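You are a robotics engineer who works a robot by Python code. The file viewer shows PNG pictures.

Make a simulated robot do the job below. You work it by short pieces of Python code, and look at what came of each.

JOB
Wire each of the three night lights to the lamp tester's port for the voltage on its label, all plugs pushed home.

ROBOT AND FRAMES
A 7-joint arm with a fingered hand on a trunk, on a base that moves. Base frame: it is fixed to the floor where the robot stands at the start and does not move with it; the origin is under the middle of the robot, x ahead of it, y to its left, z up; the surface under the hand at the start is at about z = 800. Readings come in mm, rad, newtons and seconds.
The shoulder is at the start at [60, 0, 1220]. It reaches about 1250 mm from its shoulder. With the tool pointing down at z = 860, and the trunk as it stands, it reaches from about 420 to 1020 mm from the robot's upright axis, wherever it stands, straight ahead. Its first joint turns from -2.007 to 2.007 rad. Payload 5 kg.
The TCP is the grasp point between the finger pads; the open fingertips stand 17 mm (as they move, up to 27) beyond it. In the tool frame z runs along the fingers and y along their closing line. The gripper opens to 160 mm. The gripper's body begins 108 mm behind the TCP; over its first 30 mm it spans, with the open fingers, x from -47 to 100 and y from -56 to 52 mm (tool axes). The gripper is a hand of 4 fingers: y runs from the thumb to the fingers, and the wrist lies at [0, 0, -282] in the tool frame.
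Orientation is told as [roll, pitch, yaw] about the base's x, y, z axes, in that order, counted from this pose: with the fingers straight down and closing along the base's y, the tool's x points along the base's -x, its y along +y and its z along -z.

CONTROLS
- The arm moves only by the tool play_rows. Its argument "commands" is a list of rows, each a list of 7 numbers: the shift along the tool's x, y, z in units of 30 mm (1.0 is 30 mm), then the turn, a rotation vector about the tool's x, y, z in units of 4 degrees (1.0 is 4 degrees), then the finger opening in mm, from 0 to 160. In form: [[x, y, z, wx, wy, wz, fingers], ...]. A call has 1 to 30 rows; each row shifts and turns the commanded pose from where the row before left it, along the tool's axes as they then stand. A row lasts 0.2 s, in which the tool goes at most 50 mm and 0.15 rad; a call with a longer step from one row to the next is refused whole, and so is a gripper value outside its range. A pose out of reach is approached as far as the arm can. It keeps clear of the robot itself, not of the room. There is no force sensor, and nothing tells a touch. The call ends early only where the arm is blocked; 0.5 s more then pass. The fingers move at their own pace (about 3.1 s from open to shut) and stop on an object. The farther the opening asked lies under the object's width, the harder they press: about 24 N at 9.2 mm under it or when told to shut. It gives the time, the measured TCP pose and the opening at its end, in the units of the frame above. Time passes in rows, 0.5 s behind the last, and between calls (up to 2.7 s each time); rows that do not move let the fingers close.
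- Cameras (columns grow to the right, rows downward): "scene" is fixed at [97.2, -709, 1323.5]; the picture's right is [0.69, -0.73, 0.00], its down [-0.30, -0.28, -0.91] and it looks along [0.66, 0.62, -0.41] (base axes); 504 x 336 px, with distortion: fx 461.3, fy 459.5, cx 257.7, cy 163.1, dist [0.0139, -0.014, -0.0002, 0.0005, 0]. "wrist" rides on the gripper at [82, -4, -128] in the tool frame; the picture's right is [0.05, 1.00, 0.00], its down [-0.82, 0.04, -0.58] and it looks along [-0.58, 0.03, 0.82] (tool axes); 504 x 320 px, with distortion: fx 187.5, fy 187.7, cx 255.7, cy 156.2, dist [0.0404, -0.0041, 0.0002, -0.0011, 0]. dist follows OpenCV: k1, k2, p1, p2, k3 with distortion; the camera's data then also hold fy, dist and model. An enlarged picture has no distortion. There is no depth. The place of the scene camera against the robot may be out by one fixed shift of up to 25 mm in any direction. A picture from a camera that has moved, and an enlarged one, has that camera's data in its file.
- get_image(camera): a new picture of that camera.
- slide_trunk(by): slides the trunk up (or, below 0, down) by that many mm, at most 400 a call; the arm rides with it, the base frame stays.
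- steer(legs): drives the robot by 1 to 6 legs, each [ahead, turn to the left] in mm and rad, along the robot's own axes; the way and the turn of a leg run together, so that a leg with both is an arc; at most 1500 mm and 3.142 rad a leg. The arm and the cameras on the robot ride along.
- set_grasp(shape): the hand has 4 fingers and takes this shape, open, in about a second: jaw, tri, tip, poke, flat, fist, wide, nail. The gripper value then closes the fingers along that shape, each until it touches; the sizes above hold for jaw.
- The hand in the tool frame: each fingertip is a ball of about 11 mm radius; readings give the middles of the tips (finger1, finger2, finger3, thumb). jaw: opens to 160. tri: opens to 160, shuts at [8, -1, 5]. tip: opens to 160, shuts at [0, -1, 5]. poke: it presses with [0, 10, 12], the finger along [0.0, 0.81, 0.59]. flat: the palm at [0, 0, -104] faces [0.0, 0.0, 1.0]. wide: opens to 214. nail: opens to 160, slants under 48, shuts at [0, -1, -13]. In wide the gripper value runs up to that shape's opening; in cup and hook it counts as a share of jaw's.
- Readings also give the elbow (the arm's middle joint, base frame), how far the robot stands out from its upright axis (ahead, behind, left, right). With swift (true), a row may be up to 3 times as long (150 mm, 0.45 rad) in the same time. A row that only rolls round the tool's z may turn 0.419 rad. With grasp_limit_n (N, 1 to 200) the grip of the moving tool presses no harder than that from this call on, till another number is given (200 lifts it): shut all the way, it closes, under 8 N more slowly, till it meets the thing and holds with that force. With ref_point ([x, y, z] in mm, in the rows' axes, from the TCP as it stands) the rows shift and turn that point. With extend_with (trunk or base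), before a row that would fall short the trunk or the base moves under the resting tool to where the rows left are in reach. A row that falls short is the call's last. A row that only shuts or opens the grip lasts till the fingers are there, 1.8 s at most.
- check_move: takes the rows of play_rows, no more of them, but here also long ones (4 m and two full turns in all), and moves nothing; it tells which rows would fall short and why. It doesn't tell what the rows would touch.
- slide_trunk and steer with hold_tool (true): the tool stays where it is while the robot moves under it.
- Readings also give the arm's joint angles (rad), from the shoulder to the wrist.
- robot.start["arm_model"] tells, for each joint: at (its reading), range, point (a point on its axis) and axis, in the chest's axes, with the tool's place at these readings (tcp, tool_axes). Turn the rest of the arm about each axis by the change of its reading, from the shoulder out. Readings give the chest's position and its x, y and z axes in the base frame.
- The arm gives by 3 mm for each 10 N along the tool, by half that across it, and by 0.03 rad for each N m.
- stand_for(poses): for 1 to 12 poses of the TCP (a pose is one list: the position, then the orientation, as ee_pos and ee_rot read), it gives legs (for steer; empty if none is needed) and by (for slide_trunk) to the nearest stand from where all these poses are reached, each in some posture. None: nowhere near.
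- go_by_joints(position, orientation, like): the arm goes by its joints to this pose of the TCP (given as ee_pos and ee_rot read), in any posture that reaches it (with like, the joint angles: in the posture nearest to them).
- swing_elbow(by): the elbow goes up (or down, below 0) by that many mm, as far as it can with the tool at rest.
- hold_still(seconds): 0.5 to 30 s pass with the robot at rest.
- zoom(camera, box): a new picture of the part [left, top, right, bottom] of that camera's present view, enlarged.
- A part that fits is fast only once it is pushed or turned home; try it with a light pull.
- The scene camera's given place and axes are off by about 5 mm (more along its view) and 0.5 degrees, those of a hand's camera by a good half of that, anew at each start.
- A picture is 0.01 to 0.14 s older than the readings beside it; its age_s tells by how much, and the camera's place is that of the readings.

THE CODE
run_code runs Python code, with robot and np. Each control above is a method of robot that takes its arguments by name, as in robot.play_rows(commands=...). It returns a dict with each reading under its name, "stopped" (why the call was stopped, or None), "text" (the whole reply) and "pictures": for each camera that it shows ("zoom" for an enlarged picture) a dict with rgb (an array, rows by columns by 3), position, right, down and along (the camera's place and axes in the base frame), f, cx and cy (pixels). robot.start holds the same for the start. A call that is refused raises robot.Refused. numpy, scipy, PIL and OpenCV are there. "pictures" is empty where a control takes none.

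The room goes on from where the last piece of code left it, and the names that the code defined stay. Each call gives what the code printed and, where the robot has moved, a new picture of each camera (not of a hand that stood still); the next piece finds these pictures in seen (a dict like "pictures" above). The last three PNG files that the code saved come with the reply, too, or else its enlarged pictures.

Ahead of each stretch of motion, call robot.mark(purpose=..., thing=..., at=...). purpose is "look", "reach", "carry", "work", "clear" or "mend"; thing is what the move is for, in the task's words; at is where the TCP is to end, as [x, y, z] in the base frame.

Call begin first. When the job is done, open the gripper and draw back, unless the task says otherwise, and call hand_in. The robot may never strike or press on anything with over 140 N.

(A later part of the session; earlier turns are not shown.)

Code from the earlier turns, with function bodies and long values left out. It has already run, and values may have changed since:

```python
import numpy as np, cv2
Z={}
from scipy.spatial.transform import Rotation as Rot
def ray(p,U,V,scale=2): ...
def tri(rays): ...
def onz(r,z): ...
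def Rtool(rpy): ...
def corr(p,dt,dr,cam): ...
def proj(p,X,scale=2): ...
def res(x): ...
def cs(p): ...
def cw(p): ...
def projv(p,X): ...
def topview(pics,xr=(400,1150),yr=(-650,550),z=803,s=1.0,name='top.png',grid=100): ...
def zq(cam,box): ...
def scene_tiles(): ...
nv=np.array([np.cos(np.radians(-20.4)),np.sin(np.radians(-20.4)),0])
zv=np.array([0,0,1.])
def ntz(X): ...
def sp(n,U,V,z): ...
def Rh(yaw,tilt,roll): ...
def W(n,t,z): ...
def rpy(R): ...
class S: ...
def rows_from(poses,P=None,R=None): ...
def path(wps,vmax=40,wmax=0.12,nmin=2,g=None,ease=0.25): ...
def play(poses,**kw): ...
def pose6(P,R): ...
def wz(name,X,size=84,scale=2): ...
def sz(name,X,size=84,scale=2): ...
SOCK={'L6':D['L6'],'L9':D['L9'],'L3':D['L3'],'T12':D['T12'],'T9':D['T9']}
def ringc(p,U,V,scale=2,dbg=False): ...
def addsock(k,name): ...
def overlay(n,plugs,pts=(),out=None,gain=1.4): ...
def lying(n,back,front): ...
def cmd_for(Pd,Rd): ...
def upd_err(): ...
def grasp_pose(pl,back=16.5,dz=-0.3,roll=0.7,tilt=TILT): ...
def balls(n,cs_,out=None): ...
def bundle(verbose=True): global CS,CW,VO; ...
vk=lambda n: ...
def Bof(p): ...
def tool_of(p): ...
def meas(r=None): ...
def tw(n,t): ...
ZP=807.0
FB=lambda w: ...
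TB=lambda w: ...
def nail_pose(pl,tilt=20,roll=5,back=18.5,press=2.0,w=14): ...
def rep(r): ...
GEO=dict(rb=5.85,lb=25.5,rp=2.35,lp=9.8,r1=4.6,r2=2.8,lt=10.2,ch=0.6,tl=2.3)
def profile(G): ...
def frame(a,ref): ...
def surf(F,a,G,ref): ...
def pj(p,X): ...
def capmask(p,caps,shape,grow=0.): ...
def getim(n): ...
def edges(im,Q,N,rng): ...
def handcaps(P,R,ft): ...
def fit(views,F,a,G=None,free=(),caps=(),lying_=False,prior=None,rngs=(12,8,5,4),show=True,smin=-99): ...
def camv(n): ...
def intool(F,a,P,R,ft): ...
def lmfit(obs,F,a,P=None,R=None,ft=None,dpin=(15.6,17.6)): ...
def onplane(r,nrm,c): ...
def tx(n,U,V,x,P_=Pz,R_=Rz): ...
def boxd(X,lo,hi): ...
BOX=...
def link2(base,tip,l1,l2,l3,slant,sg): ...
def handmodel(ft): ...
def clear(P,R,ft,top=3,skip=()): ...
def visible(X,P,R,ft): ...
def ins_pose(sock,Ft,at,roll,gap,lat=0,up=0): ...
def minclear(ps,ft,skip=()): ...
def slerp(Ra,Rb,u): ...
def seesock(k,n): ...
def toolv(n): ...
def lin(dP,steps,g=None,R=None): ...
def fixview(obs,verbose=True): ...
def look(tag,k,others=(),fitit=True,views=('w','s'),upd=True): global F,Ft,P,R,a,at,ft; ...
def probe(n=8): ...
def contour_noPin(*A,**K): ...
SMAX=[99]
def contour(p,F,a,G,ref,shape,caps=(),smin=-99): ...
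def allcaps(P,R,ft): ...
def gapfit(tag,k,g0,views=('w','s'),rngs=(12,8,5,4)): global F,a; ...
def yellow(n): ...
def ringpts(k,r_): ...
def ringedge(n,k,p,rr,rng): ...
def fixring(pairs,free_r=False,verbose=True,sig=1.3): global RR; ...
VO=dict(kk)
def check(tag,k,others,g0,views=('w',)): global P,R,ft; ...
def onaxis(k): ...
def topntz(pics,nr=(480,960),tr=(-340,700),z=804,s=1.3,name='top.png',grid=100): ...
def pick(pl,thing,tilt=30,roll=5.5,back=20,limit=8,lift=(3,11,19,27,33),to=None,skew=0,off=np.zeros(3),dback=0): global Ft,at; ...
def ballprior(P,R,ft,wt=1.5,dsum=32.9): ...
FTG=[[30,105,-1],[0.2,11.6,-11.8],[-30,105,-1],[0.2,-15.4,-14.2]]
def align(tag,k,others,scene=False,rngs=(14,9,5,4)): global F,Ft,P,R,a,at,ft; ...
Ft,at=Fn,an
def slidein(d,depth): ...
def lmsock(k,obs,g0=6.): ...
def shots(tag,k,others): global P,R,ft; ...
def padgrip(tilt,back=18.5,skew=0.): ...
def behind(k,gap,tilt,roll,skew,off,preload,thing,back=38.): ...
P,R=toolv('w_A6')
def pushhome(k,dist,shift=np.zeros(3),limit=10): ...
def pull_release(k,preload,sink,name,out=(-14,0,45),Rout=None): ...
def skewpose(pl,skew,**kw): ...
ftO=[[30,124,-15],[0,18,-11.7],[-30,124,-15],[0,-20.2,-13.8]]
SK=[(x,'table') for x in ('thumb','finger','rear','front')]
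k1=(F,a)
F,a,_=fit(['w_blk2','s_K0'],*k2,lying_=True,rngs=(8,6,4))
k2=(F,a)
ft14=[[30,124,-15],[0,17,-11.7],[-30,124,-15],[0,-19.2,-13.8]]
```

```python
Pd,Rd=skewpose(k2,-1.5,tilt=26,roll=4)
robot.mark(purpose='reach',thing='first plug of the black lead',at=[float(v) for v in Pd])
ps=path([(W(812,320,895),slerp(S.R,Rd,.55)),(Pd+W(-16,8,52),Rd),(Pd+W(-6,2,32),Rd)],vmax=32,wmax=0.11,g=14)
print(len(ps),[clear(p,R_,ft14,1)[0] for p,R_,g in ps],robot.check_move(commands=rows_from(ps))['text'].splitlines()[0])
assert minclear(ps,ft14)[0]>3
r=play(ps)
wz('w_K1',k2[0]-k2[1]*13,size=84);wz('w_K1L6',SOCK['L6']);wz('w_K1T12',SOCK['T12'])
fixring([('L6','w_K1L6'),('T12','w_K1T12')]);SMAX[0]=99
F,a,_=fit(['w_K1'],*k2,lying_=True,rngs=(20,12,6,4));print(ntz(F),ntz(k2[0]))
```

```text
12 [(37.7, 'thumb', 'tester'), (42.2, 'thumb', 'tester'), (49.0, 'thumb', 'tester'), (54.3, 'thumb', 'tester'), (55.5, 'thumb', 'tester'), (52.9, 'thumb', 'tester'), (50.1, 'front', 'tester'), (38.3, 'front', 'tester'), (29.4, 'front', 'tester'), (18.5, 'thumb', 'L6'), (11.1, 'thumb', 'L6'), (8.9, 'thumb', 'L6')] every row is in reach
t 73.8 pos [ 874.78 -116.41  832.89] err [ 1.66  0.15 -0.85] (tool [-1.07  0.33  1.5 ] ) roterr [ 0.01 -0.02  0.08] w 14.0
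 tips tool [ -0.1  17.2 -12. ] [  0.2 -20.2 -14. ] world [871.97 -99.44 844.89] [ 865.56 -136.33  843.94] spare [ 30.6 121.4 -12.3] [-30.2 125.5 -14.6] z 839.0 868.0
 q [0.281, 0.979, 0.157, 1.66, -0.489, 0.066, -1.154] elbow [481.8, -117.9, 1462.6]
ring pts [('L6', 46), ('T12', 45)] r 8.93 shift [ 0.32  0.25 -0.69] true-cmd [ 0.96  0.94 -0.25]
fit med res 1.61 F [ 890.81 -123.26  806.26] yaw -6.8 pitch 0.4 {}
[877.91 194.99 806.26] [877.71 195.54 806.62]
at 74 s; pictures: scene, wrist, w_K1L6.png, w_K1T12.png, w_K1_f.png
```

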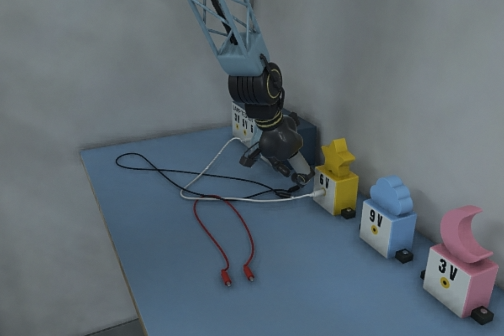

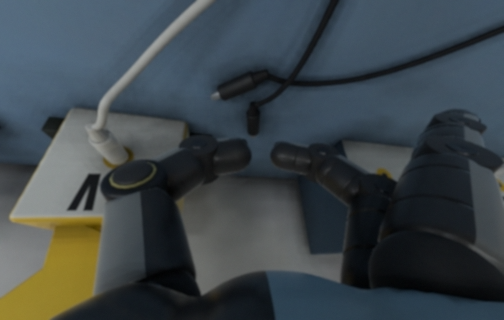

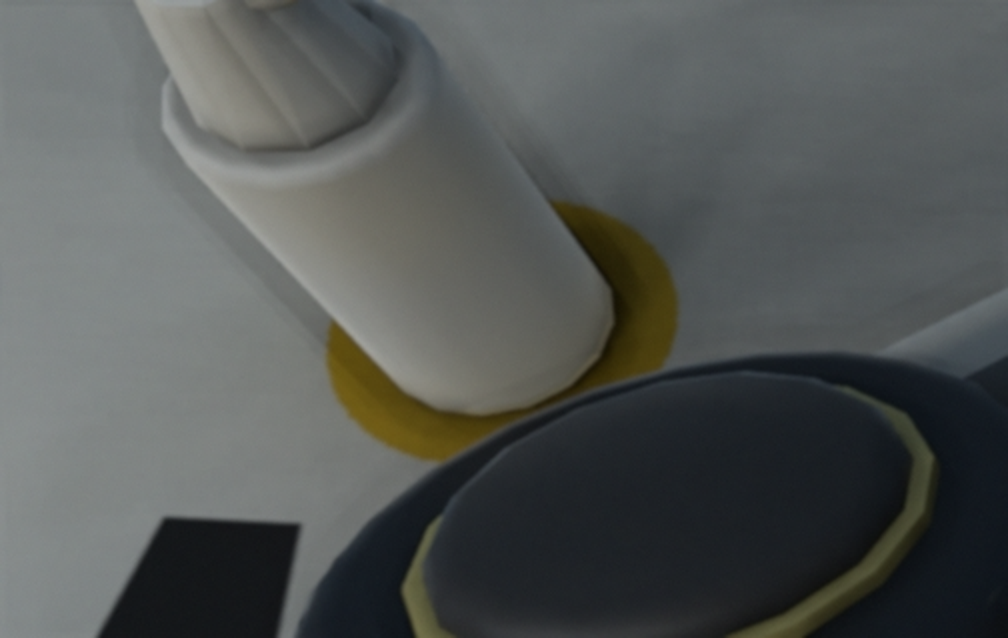

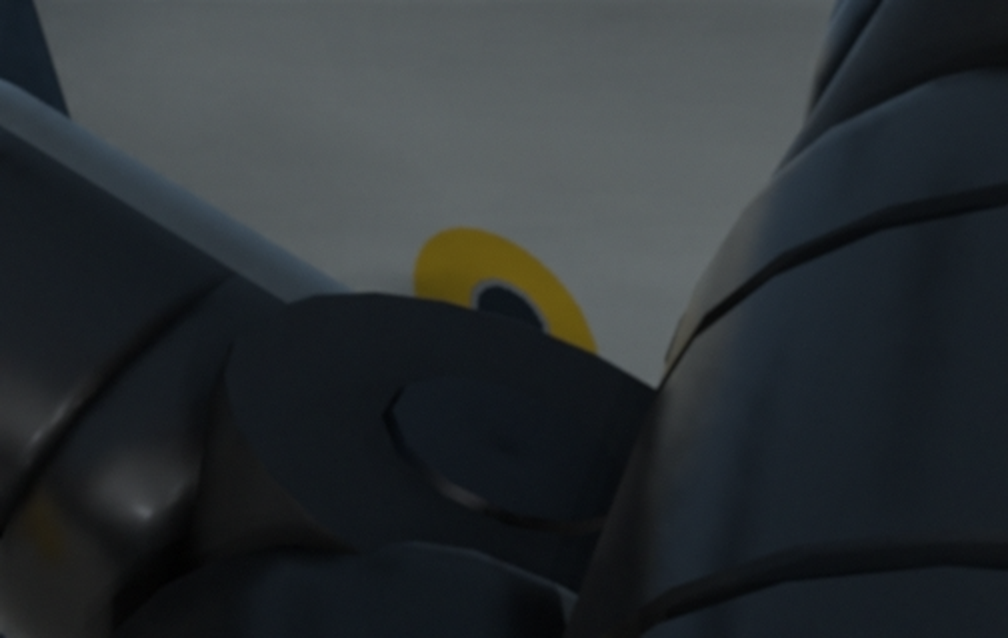

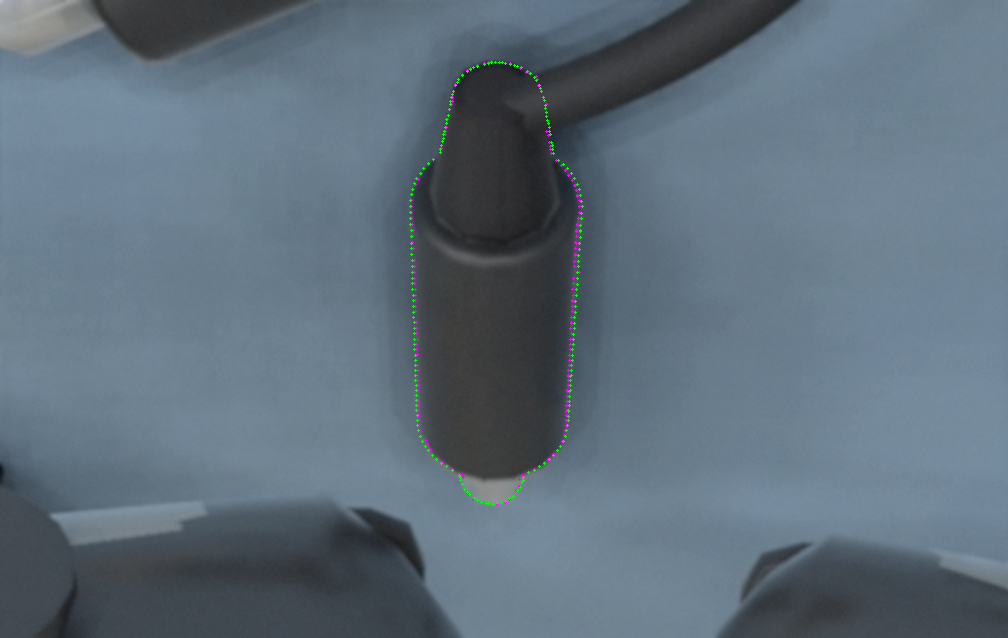

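```python
k2=(np.r_[(F[:2]+k2[0][:2])/2,ZP],np.r_[a[:2]+k2[1][:2],0]/np.linalg.norm(a[:2]+k2[1][:2]))
def pick(pl,thing,tilt=30,roll=5.5,back=20,limit=8,lift=(3,11,19,27,33),to=None,skew=0,off=np.zeros(3),dback=0,w=16,via=np.zeros(3)):
    global Ft,at
    F_,a_=pl
    Pd,Rd=skewpose(pl,skew,tilt=tilt,roll=roll,back=back)
    th=np.radians(tilt-10);at=np.array([-np.cos(th),0.003,np.sin(th)]);Ft=np.array([0.2,-1.5,-13])+np.array([np.sin(th),0,np.cos(th)])*9.3+at*(back-0.7)
    robot.mark(purpose='reach',thing=thing,at=[float(v) for v in Pd])
    Pd=Pd-off
    play(path([(Pd+zv*16+via,Rd),(Pd,Rd)],vmax=11,wmax=0.07,g=w)+[(Pd,Rd,w),(Pd,Rd,0)],grasp_limit_n=limit)
    robot.mark(purpose='carry',thing=thing+' to its socket',at=[float(v) for v in SOCK[to]-nv*25])
    return play([(S.P+zv*h-a_*dback*(h/lift[-1])**2,S.R,0) for h in lift])
r=pick(k2,'first plug of the black lead',tilt=26,roll=4,skew=-1.5,limit=15,to='L3',off=W(0.8,0.7,0),dback=24,w=14,via=W(-2,1,0),lift=(3,11,19,27,35,40))
def held(tag,others,size=100):
    global P,R
    P,R=meas();pairs=[]
    for o in others:
        n='w_'+tag+o;p=robot.get_image(camera='wrist')['pictures']['wrist'];u,v=proj(cw(p),SOCK[o],1)
        if 8<u<496 and 8<v<312: wz(n,SOCK[o]);pairs.append((o,n))
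    wz('w_'+tag,P+R@np.array([0,0,-5]),size=size);sz('s_'+tag,P,size=50)
    if pairs: fixring(pairs)
    P,R=toolv('w_'+tag);overlay('w_'+tag,[(P+R@Ft,R@at)],gain=2.2);overlay('s_'+tag,[(P+R@Ft,R@at)],gain=2.2)
held('K2',('L6','T12'))
```

```text
t 76.0 pos [ 874.81 -118.71  802.42] err [-0.74  2.38  0.68] (tool [ 0.72  2.3  -0.93] ) roterr [ 0.13  0.   -0.01] w 6.0
 tips tool [ -0.8  12.6 -12.4] [  0.8 -16.  -15.5] world [ 871.71 -106.45  814.8 ] [ 865.11 -134.5   814.82] spare [ 30.8 122.3 -13.4] [-30.3 118.4  -9.4] z 809.8 832.6
 q [0.284, 1.033, 0.152, 1.632, -0.501, 0.04, -1.159] elbow [495.4, -120.9, 1439.7]
t 77.6 pos [ 851.69 -116.95  841.43] err [-0.06  1.07 -0.31] (tool [0.35 1.03 0.25] ) roterr [ 0.06 -0.13 -0.07] w 3.3
 tips tool [ -0.4  11.9 -11.2] [ -0.2 -16.1 -14.5] world [ 848.65 -105.3   852.48] [ 843.26 -132.96  853.36] spare [29.2 95.2  4.7] [-30.1  94.8   5. ] z 831.2 856.9
 q [0.288, 0.941, 0.148, 1.728, -0.501, 0.031, -1.15] elbow [471.3, -114.4, 1480.3]
ring pts [('L6', 22), ('T12', 0)] r 8.93 shift [-0.16  1.38 -0.32] true-cmd [0.02 0.85 1.08]
at 78 s; pictures: scene, wrist, s_K2.png, w_K2_o.png, s_K2_o.png
```

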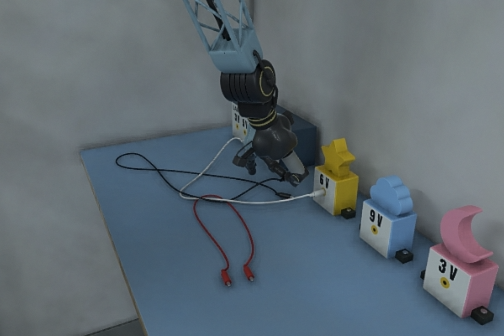

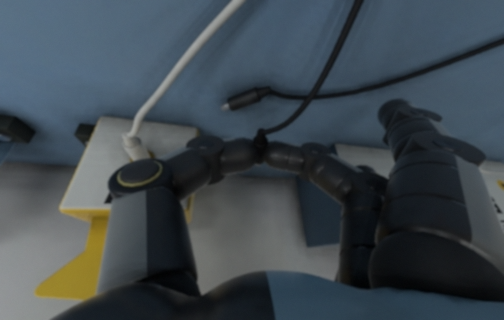

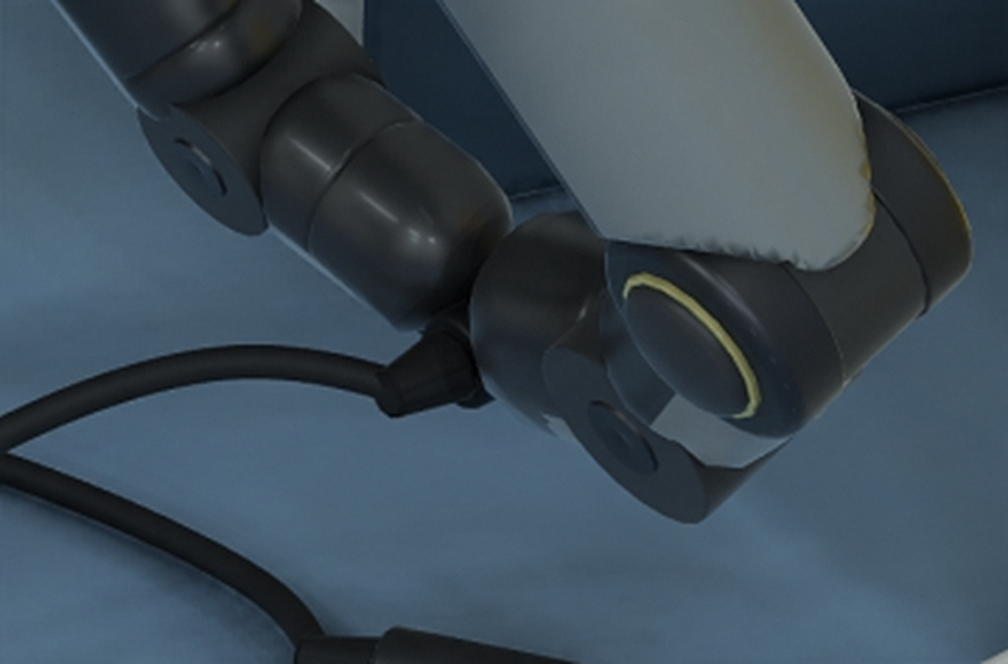

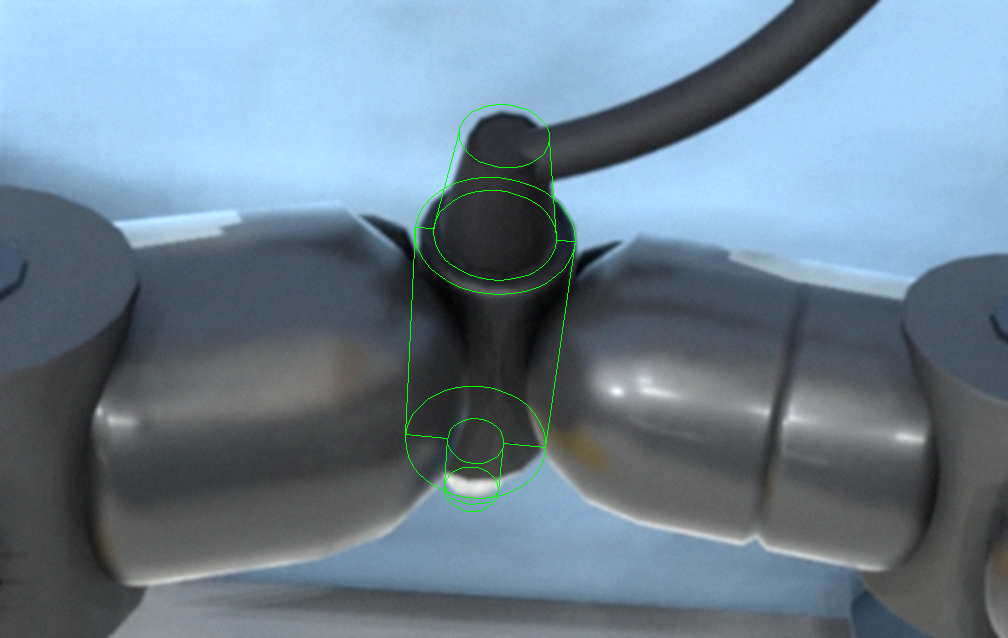

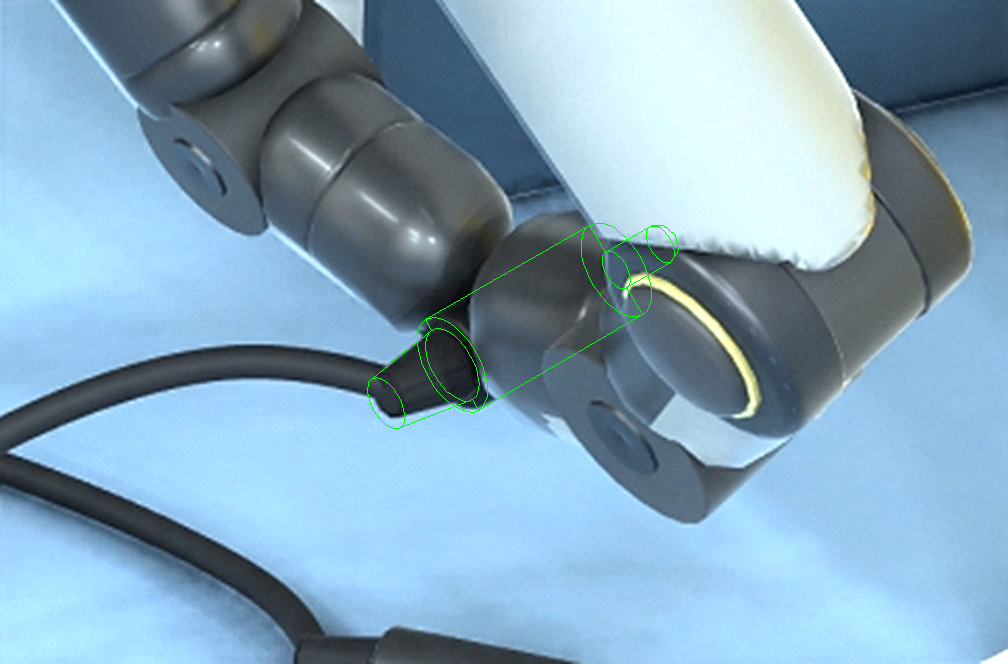

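```python
GEO['rb']=5.87;GEO['r2']=2.75;GEO['r1']=4.4
F,a=lmfit([('w_K2','tip',473,471),('w_K2','boot',508,140),('w_K2','back',497,238),('s_K2','boot',388,394),('s_K2','back',455,362)],P+R@Ft,R@at,P,R,FTG,dpin=(15.3,17.6));intool(F,a,P,R,FTG)
SMAX[0]=99
F,a,_=fit(['w_K2','s_K2'],F,a,caps=allcaps(P,R,FTG),rngs=(6,5,4),prior=ballprior(P,R,FTG));Ft,at=intool(F,a,P,R,FTG)
ftS=[[30,94,4.5],FTG[1],[-30,94,4.5],FTG[3]]
for ro in (0,5,10,15):
    Pi,Ri=ins_pose(SOCK['L3'],Ft,at,ro,1);print(ro,clear(Pi,Ri,ftS,4))
Pp,Ri=ins_pose(SOCK['L3'],Ft,at,8,25)
ps=path([(W(795,160,893),slerp(S.R,Ri,.3)),(W(770,-20,900),slerp(S.R,Ri,.7)),(W(795,-205,865),Ri),(Pp,Ri)],vmax=27,wmax=0.1)
t=robot.check_move(commands=rows_from(ps))['text'];print(len(ps),minclear(ps,ftS),t.splitlines()[0])
assert t.startswith('every') and minclear(ps,ftS)[0]>8
r=play(ps)
held('K3',('L3','L9'),size=110)
```

```text
lm res [-0.1  0.1 -0.2  1.1  0.2  0.1 -0.9  1.4 -0.1  0.2  0.5]
in tool: F [-15.9   -1.24   3.15] a [-0.94  0.    0.34] tilt 19.5 pinch behind front 20.6 axis at pinch [ 3.49 -1.26 -3.73] d to balls [np.float64(15.5), np.float64(17.9)]
fit med res 0.57 F [ 866.99 -120.75  846.72] yaw -7.9 pitch 5.9 {}
in tool: F [-15.47  -1.2    3.13] a [-0.94  0.    0.35] tilt 20.2 pinch behind front 20.3 axis at pinch [ 3.56 -1.26 -3.89] d to balls [np.float64(15.5), np.float64(17.8)]
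0 [(7.5, 'thumb', 'L3'), (8.3, 'finger', 'L3'), (13.4, 'rear', 'table'), (18.5, 'front', 'L9lug')]
5 [(7.5, 'thumb', 'L3'), (8.3, 'finger', 'L3'), (15.7, 'front', 'L3fig'), (19.4, 'front', 'L3')]
10 [(7.5, 'thumb', 'L3'), (8.3, 'finger', 'L3'), (12.4, 'front', 'L3fig'), (18.4, 'front', 'L3')]
15 [(7.5, 'thumb', 'L3'), (8.3, 'finger', 'L3'), (10.2, 'front', 'L3fig'), (17.7, 'front', 'L3')]
26 (20.1, 'rear', 'table', 0) every row is in reach
t 83.1 pos [ 704.11 -521.61  841.69] err [ 2.38 -0.4   0.83] (tool [-2.49  0.55  0.11] ) roterr [-0.16 -0.03  0.32] w 3.0
 tips tool [ -0.4  11.9 -11.2] [ -0.2 -15.  -13.5] world [ 704.39 -510.7   853.87] [ 694.14 -535.63  852.25] spare [29.2 95.2  4.7] [-30.1  94.8   5. ] z 840.3 860.4
 q [1.14, 1.107, 0.572, 1.504, -0.538, 0.407, -1.637] elbow [275.6, -408.1, 1413.8]
ring pts [('L3', 58), ('L9', 0)] r 8.93 shift [0.09 0.14 0.14] true-cmd [2.58 0.52 0.8 ]
at 84 s; pictures: scene, wrist, s_K3.png, w_K3_o.png, s_K3_o.png
```

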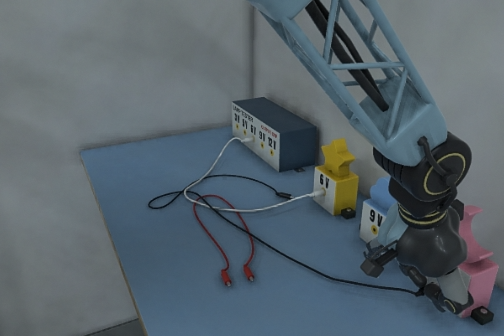

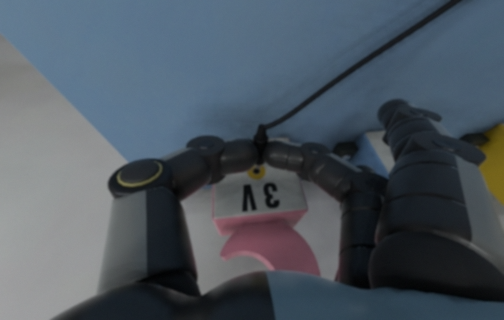

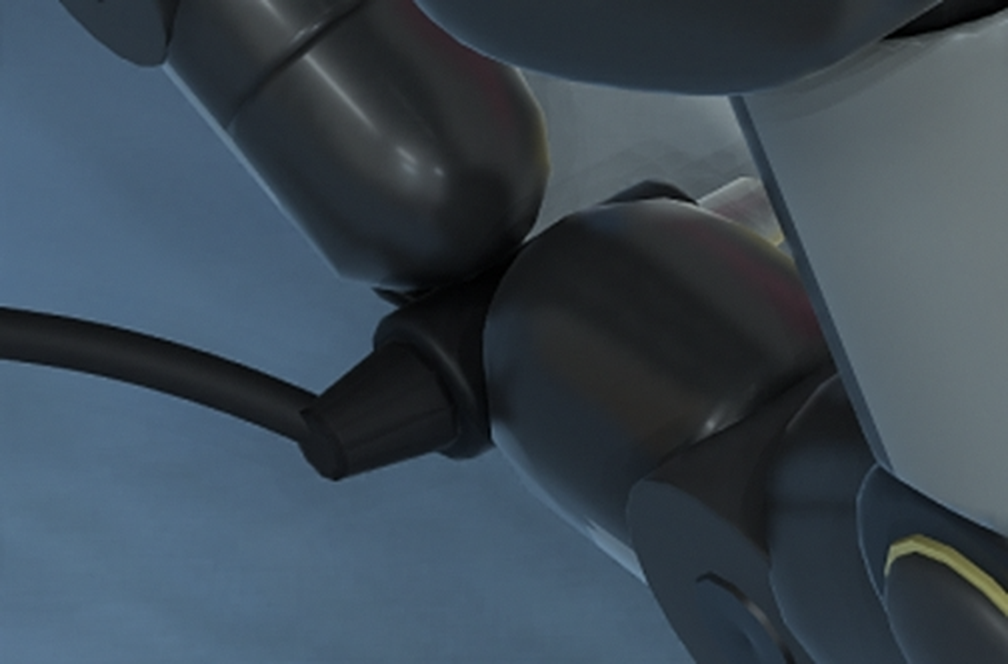

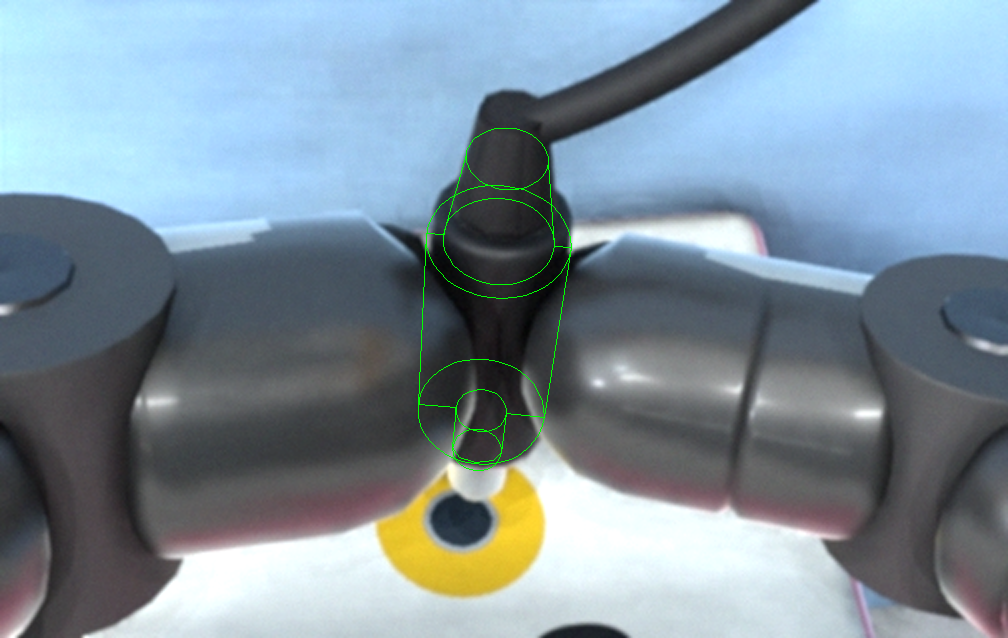

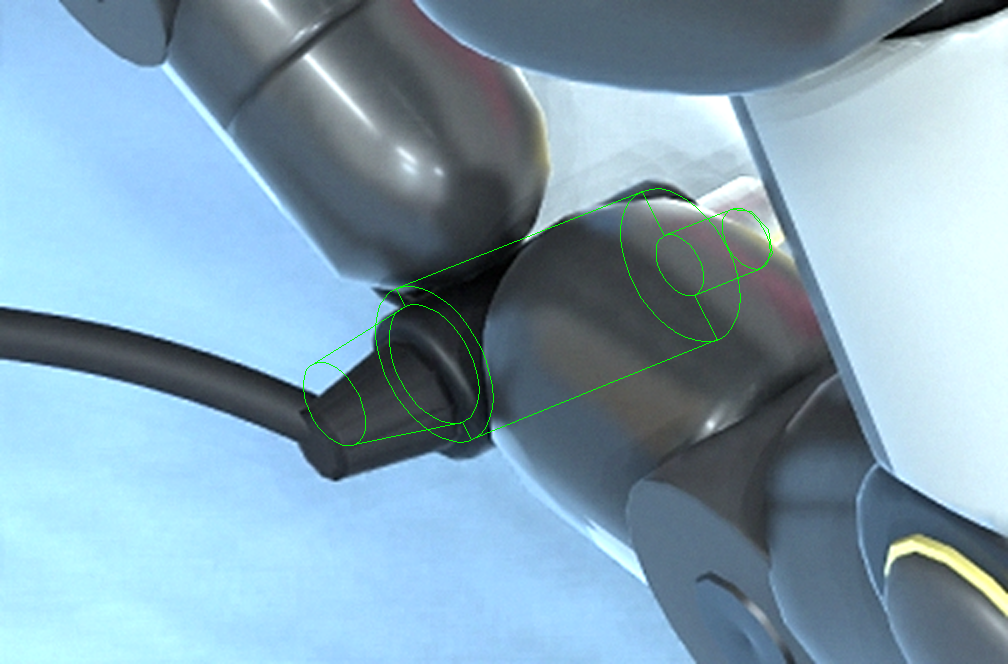

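```python
F,a=lmfit([('w_K3','tip',477,475),('w_K3','boot',511,115),('w_K3','back',503,222),('s_K3','boot',322,443),('s_K3','back',436,381)],P+R@Ft,R@at);intool(F,a,P,R,FTG)
F,a,_=fit(['w_K3','s_K3'],F,a,caps=handcaps(P,R,FTG)[1:2],rngs=(6,5,4));Fn,an=intool(F,a,P,R,FTG)
print('tip rel socket',ntz(F+a*9.4-SOCK['L3']),'axis',np.round(ntz(a),3))
print(proj(camv('w_K3'),SOCK['L3']),ringc(Z['w_K3'],461,519))
```

```text
lm res [ 0.1  0.6  0.5  1.5 -0.3 -0.7  0.8 -0.2 -1.5  1.4]
in tool: F [-16.85  -1.02   2.07] a [-0.99 -0.01  0.16] tilt 9.4 pinch behind front 19.3 axis at pinch [ 2.17 -0.9  -1.09] d to balls [np.float64(16.6), np.float64(19.6)]
fit med res 0.64 F [ 718.53 -528.69  845.57] yaw -22.5 pitch 11.3 {}
in tool: F [-16.21  -1.17   1.62] a [-0.99 -0.01  0.15] tilt 8.8 pinch behind front 18.4 axis at pinch [ 2.01 -0.97 -1.19] d to balls [np.float64(16.6), np.float64(19.5)]
tip rel socket [-13.03   0.08   4.34] axis [ 0.98 -0.04  0.2 ]
[460.75 520.32] None
at 84 s; pictures: w_K3_f.png, s_K3_f.png
```

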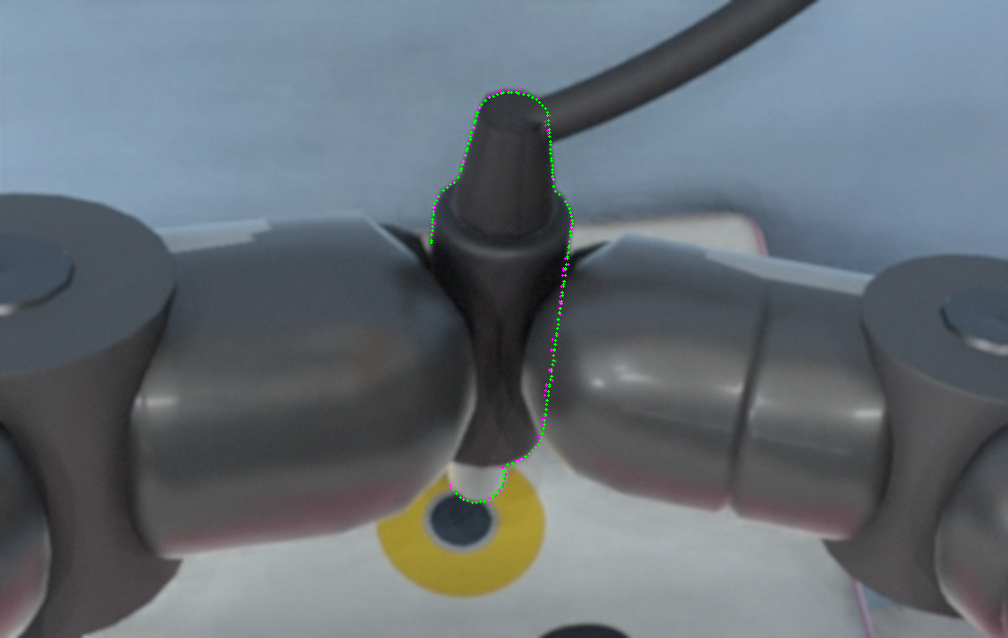

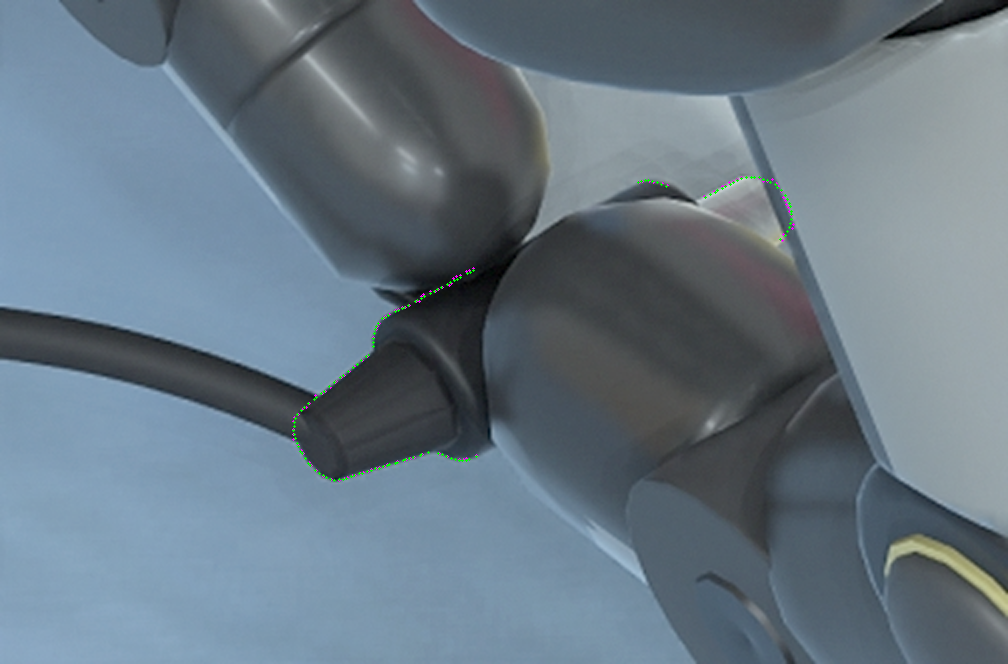

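```python
Ft,at=Fn,an
def realign(k,roll,tipgap,Ptrue,Rtrue):
    Pq,Rq=ins_pose(SOCK[k],Ft,at,roll,9.4+tipgap)
    return Pq-(Ptrue-S.P),(Rtrue@S.R.T).T@Rq
Pq,Rq=realign('L3',5,6,P,R)
print(clear(Pq+nv*15,Rq,ftS,3))
robot.mark(purpose='carry',thing='black plug to the 3V lamp',at=[float(v) for v in Pq])
r=play(path([(Pq,Rq)],vmax=5,wmax=0.06))
held('K4',('L3','L9'),size=110)
F,a,_=fit(['w_K4','s_K4'],P+R@Ft,R@at,caps=allcaps(P,R,FTG)[1:],rngs=(10,7,5,4));Fn,an=intool(F,a,P,R,FTG)
print('tip rel socket',ntz(F+a*9.4-SOCK['L3']),'axis',np.round(ntz(a),3),'| same grip:',ntz(P+R@(Ft+at*9.4)-SOCK['L3']))
```

```text
[(5.5, 'palm', 'L3top'), (6.1, 'thumb', 'L3'), (6.2, 'front', 'L3fig')]
t 85.0 pos [ 707.65 -523.62  841.43] err [ 0.35  0.76 -0.06] (tool [-0.04  0.82  0.14] ) roterr [-0.1  -0.08  0.09] w 3.0
 tips tool [ -0.4  11.9 -11.2] [ -0.2 -15.  -13.5] world [ 710.12 -512.95  853.57] [ 700.36 -538.12  853.42] spare [29.2 95.2  4.7] [-30.1  94.8   5. ] z 840.8 849.5
 q [1.035, 1.138, 0.531, 1.33, -0.527, 0.696, -1.628] elbow [320.1, -390.9, 1395.8]
ring pts [('L3', 69), ('L9', 0)] r 8.93 shift [0.47 1.61 0.08] true-cmd [1.15 1.59 1.27]
fit med res 0.56 F [ 721.87 -530.34  842.64] yaw -21.1 pitch -0.2 {}
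in tool: F [-15.73  -1.58   1.22] a [-0.99 -0.02  0.16] tilt 9.0 pinch behind front 17.9 axis at pinch [ 1.99 -1.22 -1.59] d to balls [np.float64(16.5), np.float64(19.1)]
tip rel socket [-9.13 -0.09 -0.48] axis [ 1.   -0.01 -0.  ] | same grip: [-8.6   0.44 -0.72]
at 85 s; pictures: scene, wrist, s_K4_o.png, w_K4_f.png, s_K4_f.png
```

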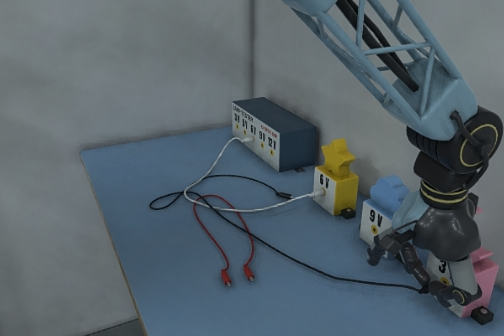

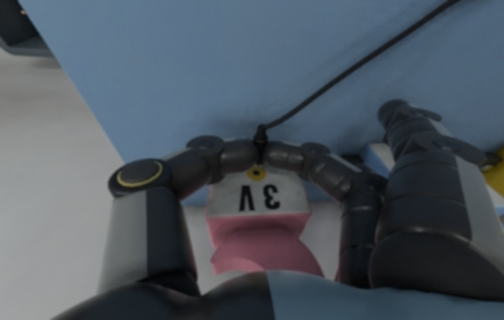

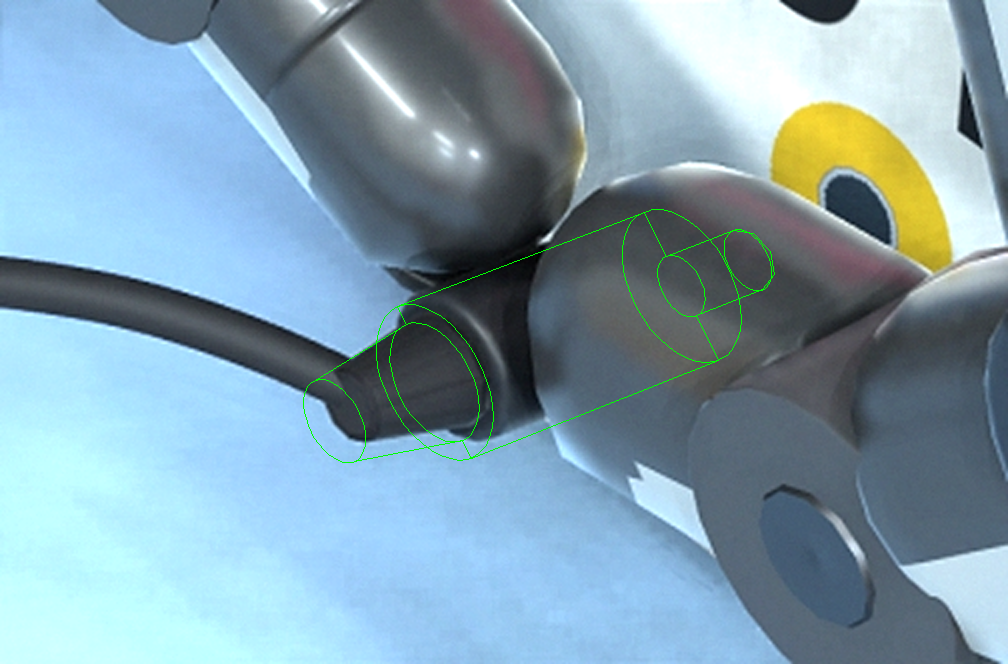

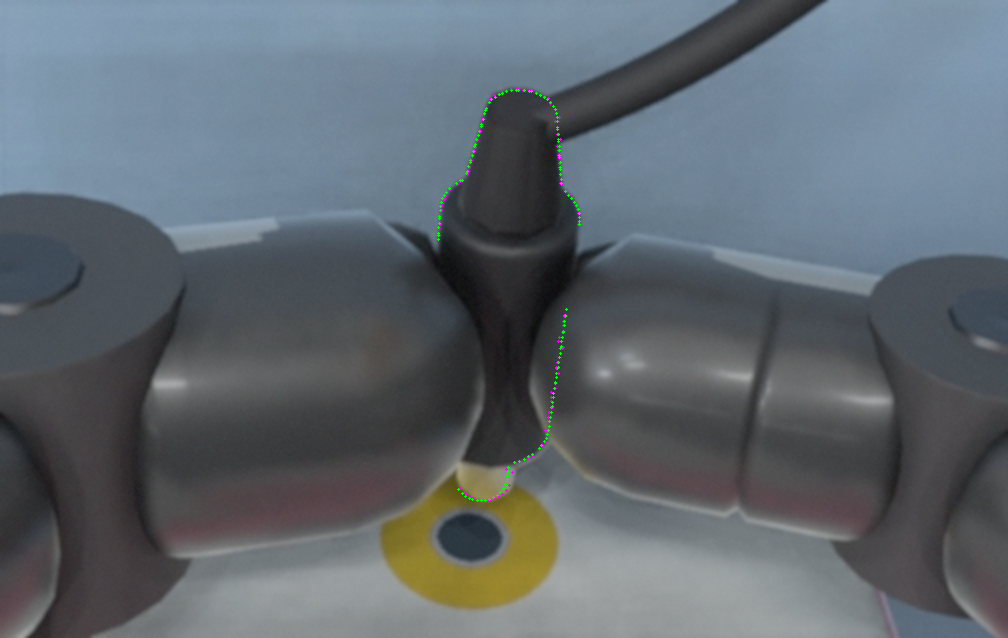

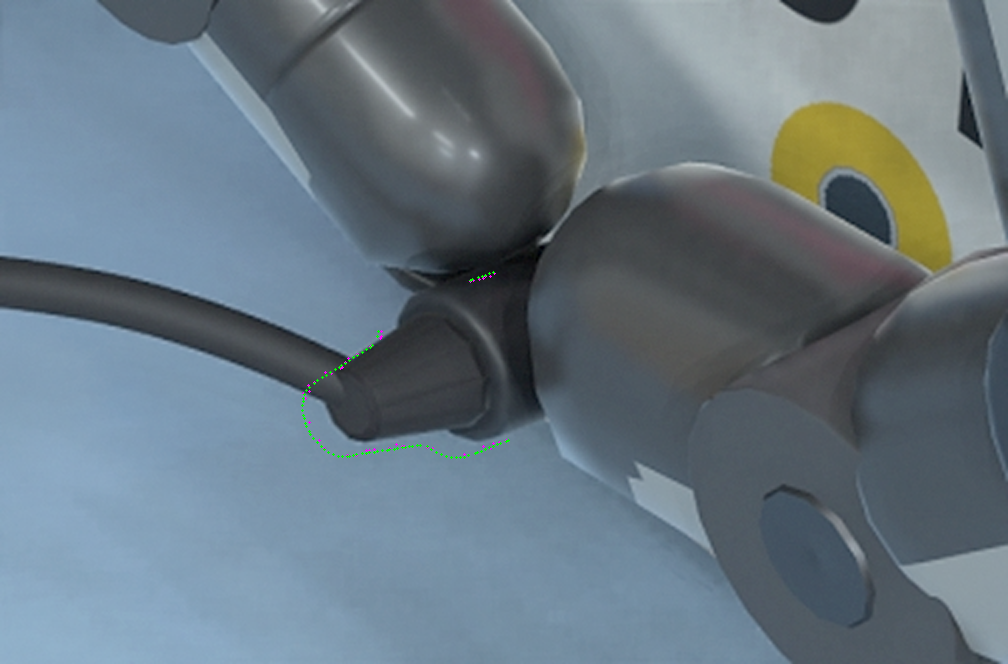

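```python
F,a=lmfit([('w_K4','tip',485,474),('w_K4','boot',520,115),('w_K4','back',511,222),('s_K4','boot',351,405),('s_K4','back',460,363)],P+R@Ft,R@at);intool(F,a,P,R,FTG)
print('tip rel socket',ntz(F+a*9.4-SOCK['L3']),'axis',np.round(ntz(a),3))
F,a,_=fit(['w_K4','s_K4'],F,a,caps=handcaps(P,R,FTG)[:2],rngs=(6,5,4));Fn,an=intool(F,a,P,R,FTG)
print('tip rel socket',ntz(F+a*9.4-SOCK['L3']),'axis',np.round(ntz(a),3))
print('socket in scene',proj(camv('s_K4'),SOCK['L3']),'socket in wrist',proj(camv('w_K4'),SOCK['L3']))
print('balls in scene',[proj(camv('s_K4'),P+R@np.array(FTG[i])) for i in (1,3)])
P3,R3=toolv('w_K3');print('K3 balls in scene',[proj(camv('s_K3'),P3+R3@np.array(FTG[i])) for i in (1,3)])
```

```text
lm res [-0.2  1.  -1.2  5.8 -1.3  2.6 -2.2  1.5 -5.3  3.6]
in tool: F [-16.97  -1.19   1.94] a [-0.98 -0.    0.2 ] tilt 11.3 pinch behind front 19.8 axis at pinch [ 2.41 -1.17 -1.93] d to balls [np.float64(16.3), np.float64(18.9)]
tip rel socket [-7.81  0.56 -1.33] axis [ 1.    0.01 -0.04]
fit med res 0.84 F [ 723.3  -530.28  841.96] yaw -19.5 pitch -3.5 {}
in tool: F [-16.92  -1.09   2.13] a [-0.98  0.    0.21] tilt 12.4 pinch behind front 20.0 axis at pinch [ 2.58 -1.16 -2.15] d to balls [np.float64(16.2), np.float64(18.8)]
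tip rel socket [-7.83  0.73 -1.68] axis [ 1.    0.01 -0.06]
socket in scene [856.45 215.  ] socket in wrist [473.71 554.94]
balls in scene [array([416.51, 144.42]), array([678.89, 354.08])]
K3 balls in scene [array([397.78, 146.77]), array([650.06, 375.01])]
at 85 s; pictures: w_K4_f.png, s_K4_f.png
```

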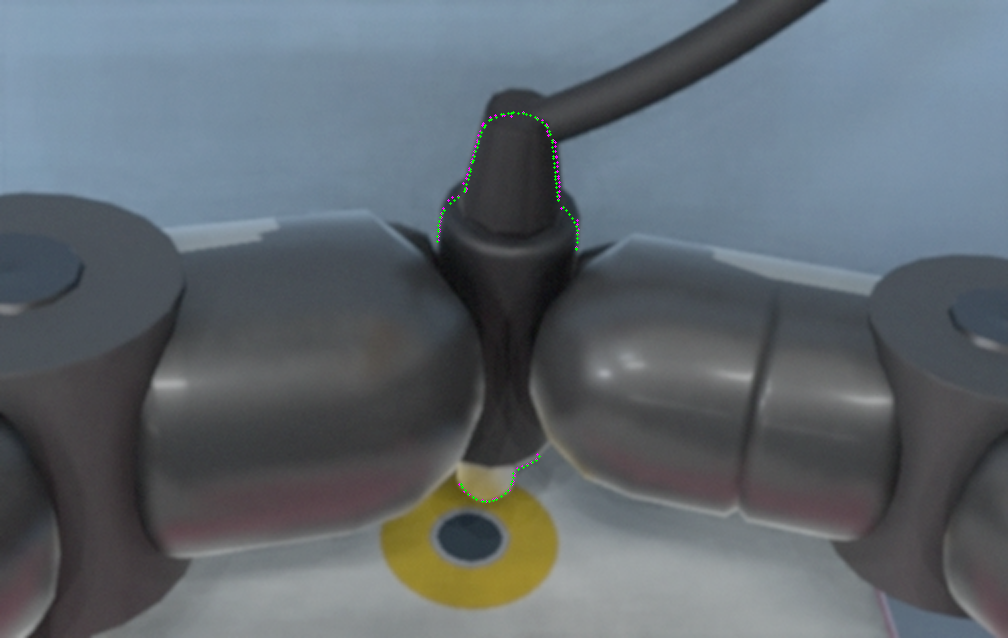

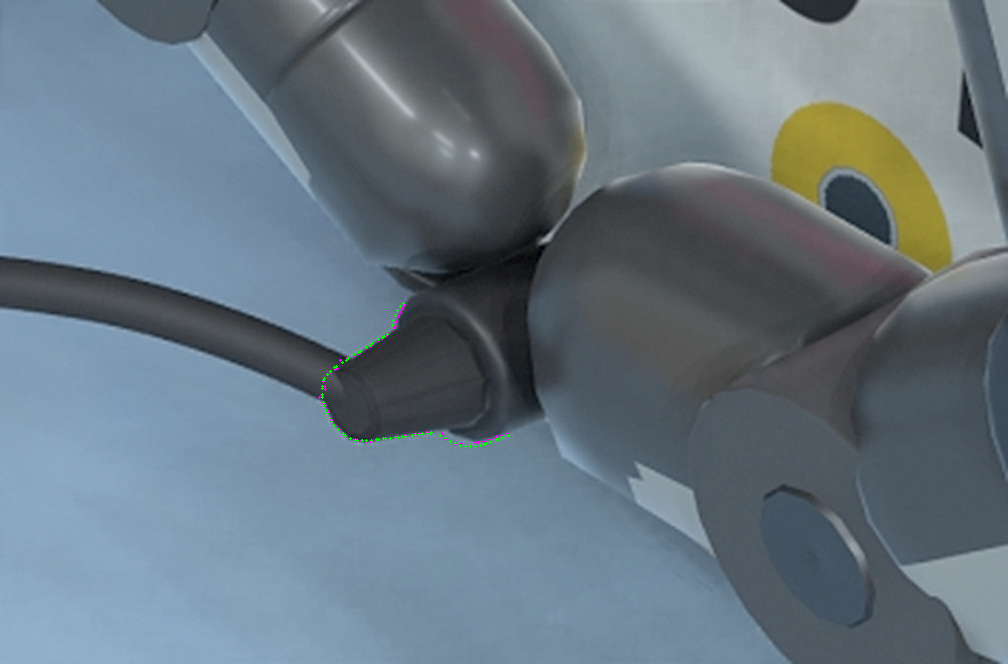

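```python
print(vk('w_K4'),vk('w_K4L3'),vk('w_K4') in VO,Z['w_K4']['age_s'],Z['w_K4L3']['age_s'])
def rest():
    last=None
    for i in range(12):
        p=robot.get_image(camera='wrist')['pictures']['wrist']['position']
        if last is not None and np.allclose(p,last) and i>=3: return
        last=p
rest();P,R=meas()
wz('w_K5',P+R@np.array([-8,0,-3]),size=110);sz('s_K5',P,size=50);print(vk('w_K5'))
print(proj(camv('w_K5'),SOCK['L3']),ringc(Z['w_K5'],*proj(camv('w_K5'),SOCK['L3'])))
VO.pop(vk('w_K5'),None);fixring([('L3','w_K5')]);print(proj(camv('w_K5'),SOCK['L3']))
P,R=toolv('w_K5');overlay('w_K5',[(P+R@Ft,R@at)],[SOCK['L3']],gain=2.2);overlay('s_K5',[(P+R@Ft,R@at)],[SOCK['L3']],gain=2.2)
```

```text
(np.float64(609.7), np.float64(-503.0), np.float64(954.1)) (np.float64(609.7), np.float64(-502.9), np.float64(954.2)) False 0.035 0.035
(np.float64(609.7), np.float64(-503.0), np.float64(954.1))
[473.7  490.94] [469.28 473.  ]
ring pts [('L3', 70)] r 8.93 shift [ 0.41  1.44 -1.17] true-cmd [0.2  1.31 1.93]
[469.94 475.59]
at 85 s; pictures: s_K5.png, w_K5_o.png, s_K5_o.png
```

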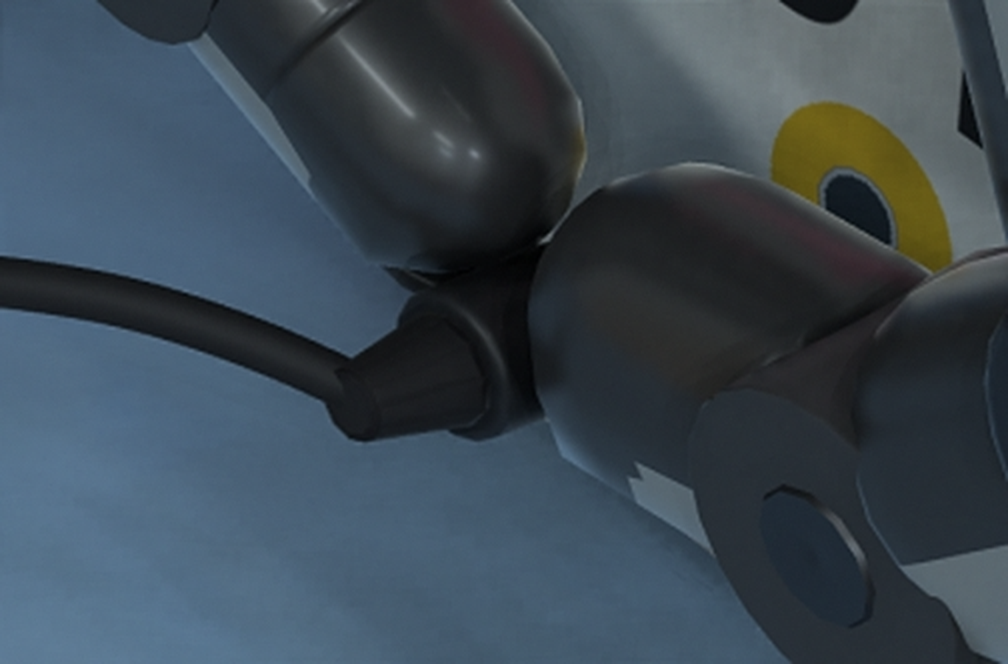

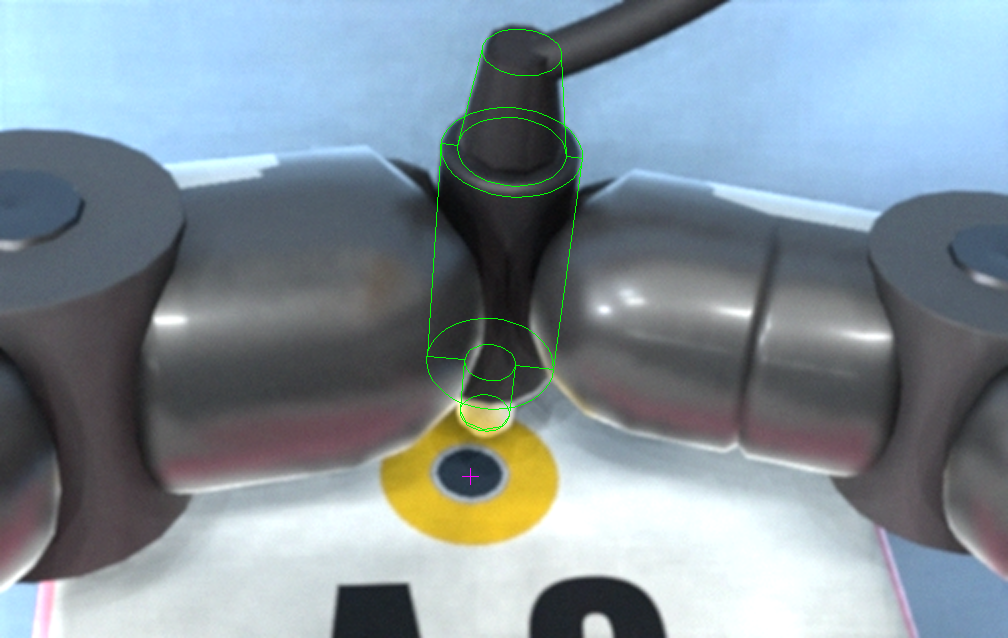

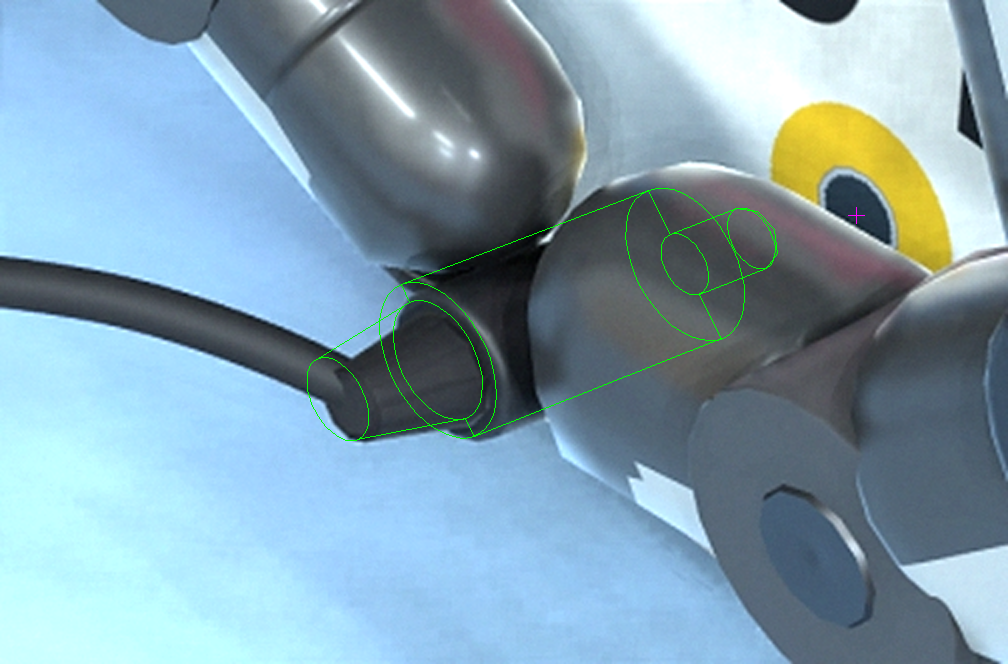

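```python
def vk(n):
    p=np.array(Z[n]['position'])
    for k in VO:
        if np.linalg.norm(p-np.array(k))<0.25: return k
    return tuple(np.round(p,1))
VO.pop(tuple(np.round(Z['w_K4L3']['position'],1)),None)
fixview([('L3','w_K5',469.28,473.0)]);P,R=toolv('w_K5')
F,a=lmfit([('w_K5','tip',485,410),('w_K5','boot',520,51),('w_K5','back',511,157),('s_K5','boot',351,405),('s_K5','back',460,363)],P+R@Ft,R@at);intool(F,a,P,R,FTG)
print('tip rel socket',ntz(F+a*9.4-SOCK['L3']),'axis',np.round(ntz(a),3))
F,a,_=fit(['w_K5','s_K5'],F,a,caps=handcaps(P,R,FTG)[:2],rngs=(6,5,4));Fn,an=intool(F,a,P,R,FTG)
print('tip rel socket',ntz(F+a*9.4-SOCK['L3']),'axis',np.round(ntz(a),3))
```

```text
view shift [ 0.42  1.68 -0.15] [-0.03  0.01 -0.  ] true-cmd (ntz) [1.11 1.46 1.42]
lm res [-0.2  0.6 -0.   1.7 -0.4 -0.3  0.5  0.1 -1.9  0.9]
in tool: F [-17.49  -1.11   3.1 ] a [-0.99 -0.01  0.16] tilt 9.1 pinch behind front 20.0 axis at pinch [ 2.27 -0.95 -0.08] d to balls [np.float64(17.3), np.float64(20.3)]
tip rel socket [-5.98  1.04 -0.66] axis [ 1.   -0.   -0.01]
fit med res 0.48 F [ 724.64 -530.26  842.77] yaw -20.2 pitch -0.1 {}
in tool: F [-16.97  -1.05   2.71] a [-0.99 -0.    0.16] tilt 9.0 pinch behind front 19.4 axis at pinch [ 2.2  -0.99 -0.32] d to balls [np.float64(17.2), np.float64(20.1)]
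tip rel socket [-6.56  1.11 -0.32] axis [ 1.  0. -0.]
at 85 s; pictures: w_K5_f.png, s_K5_f.png
```

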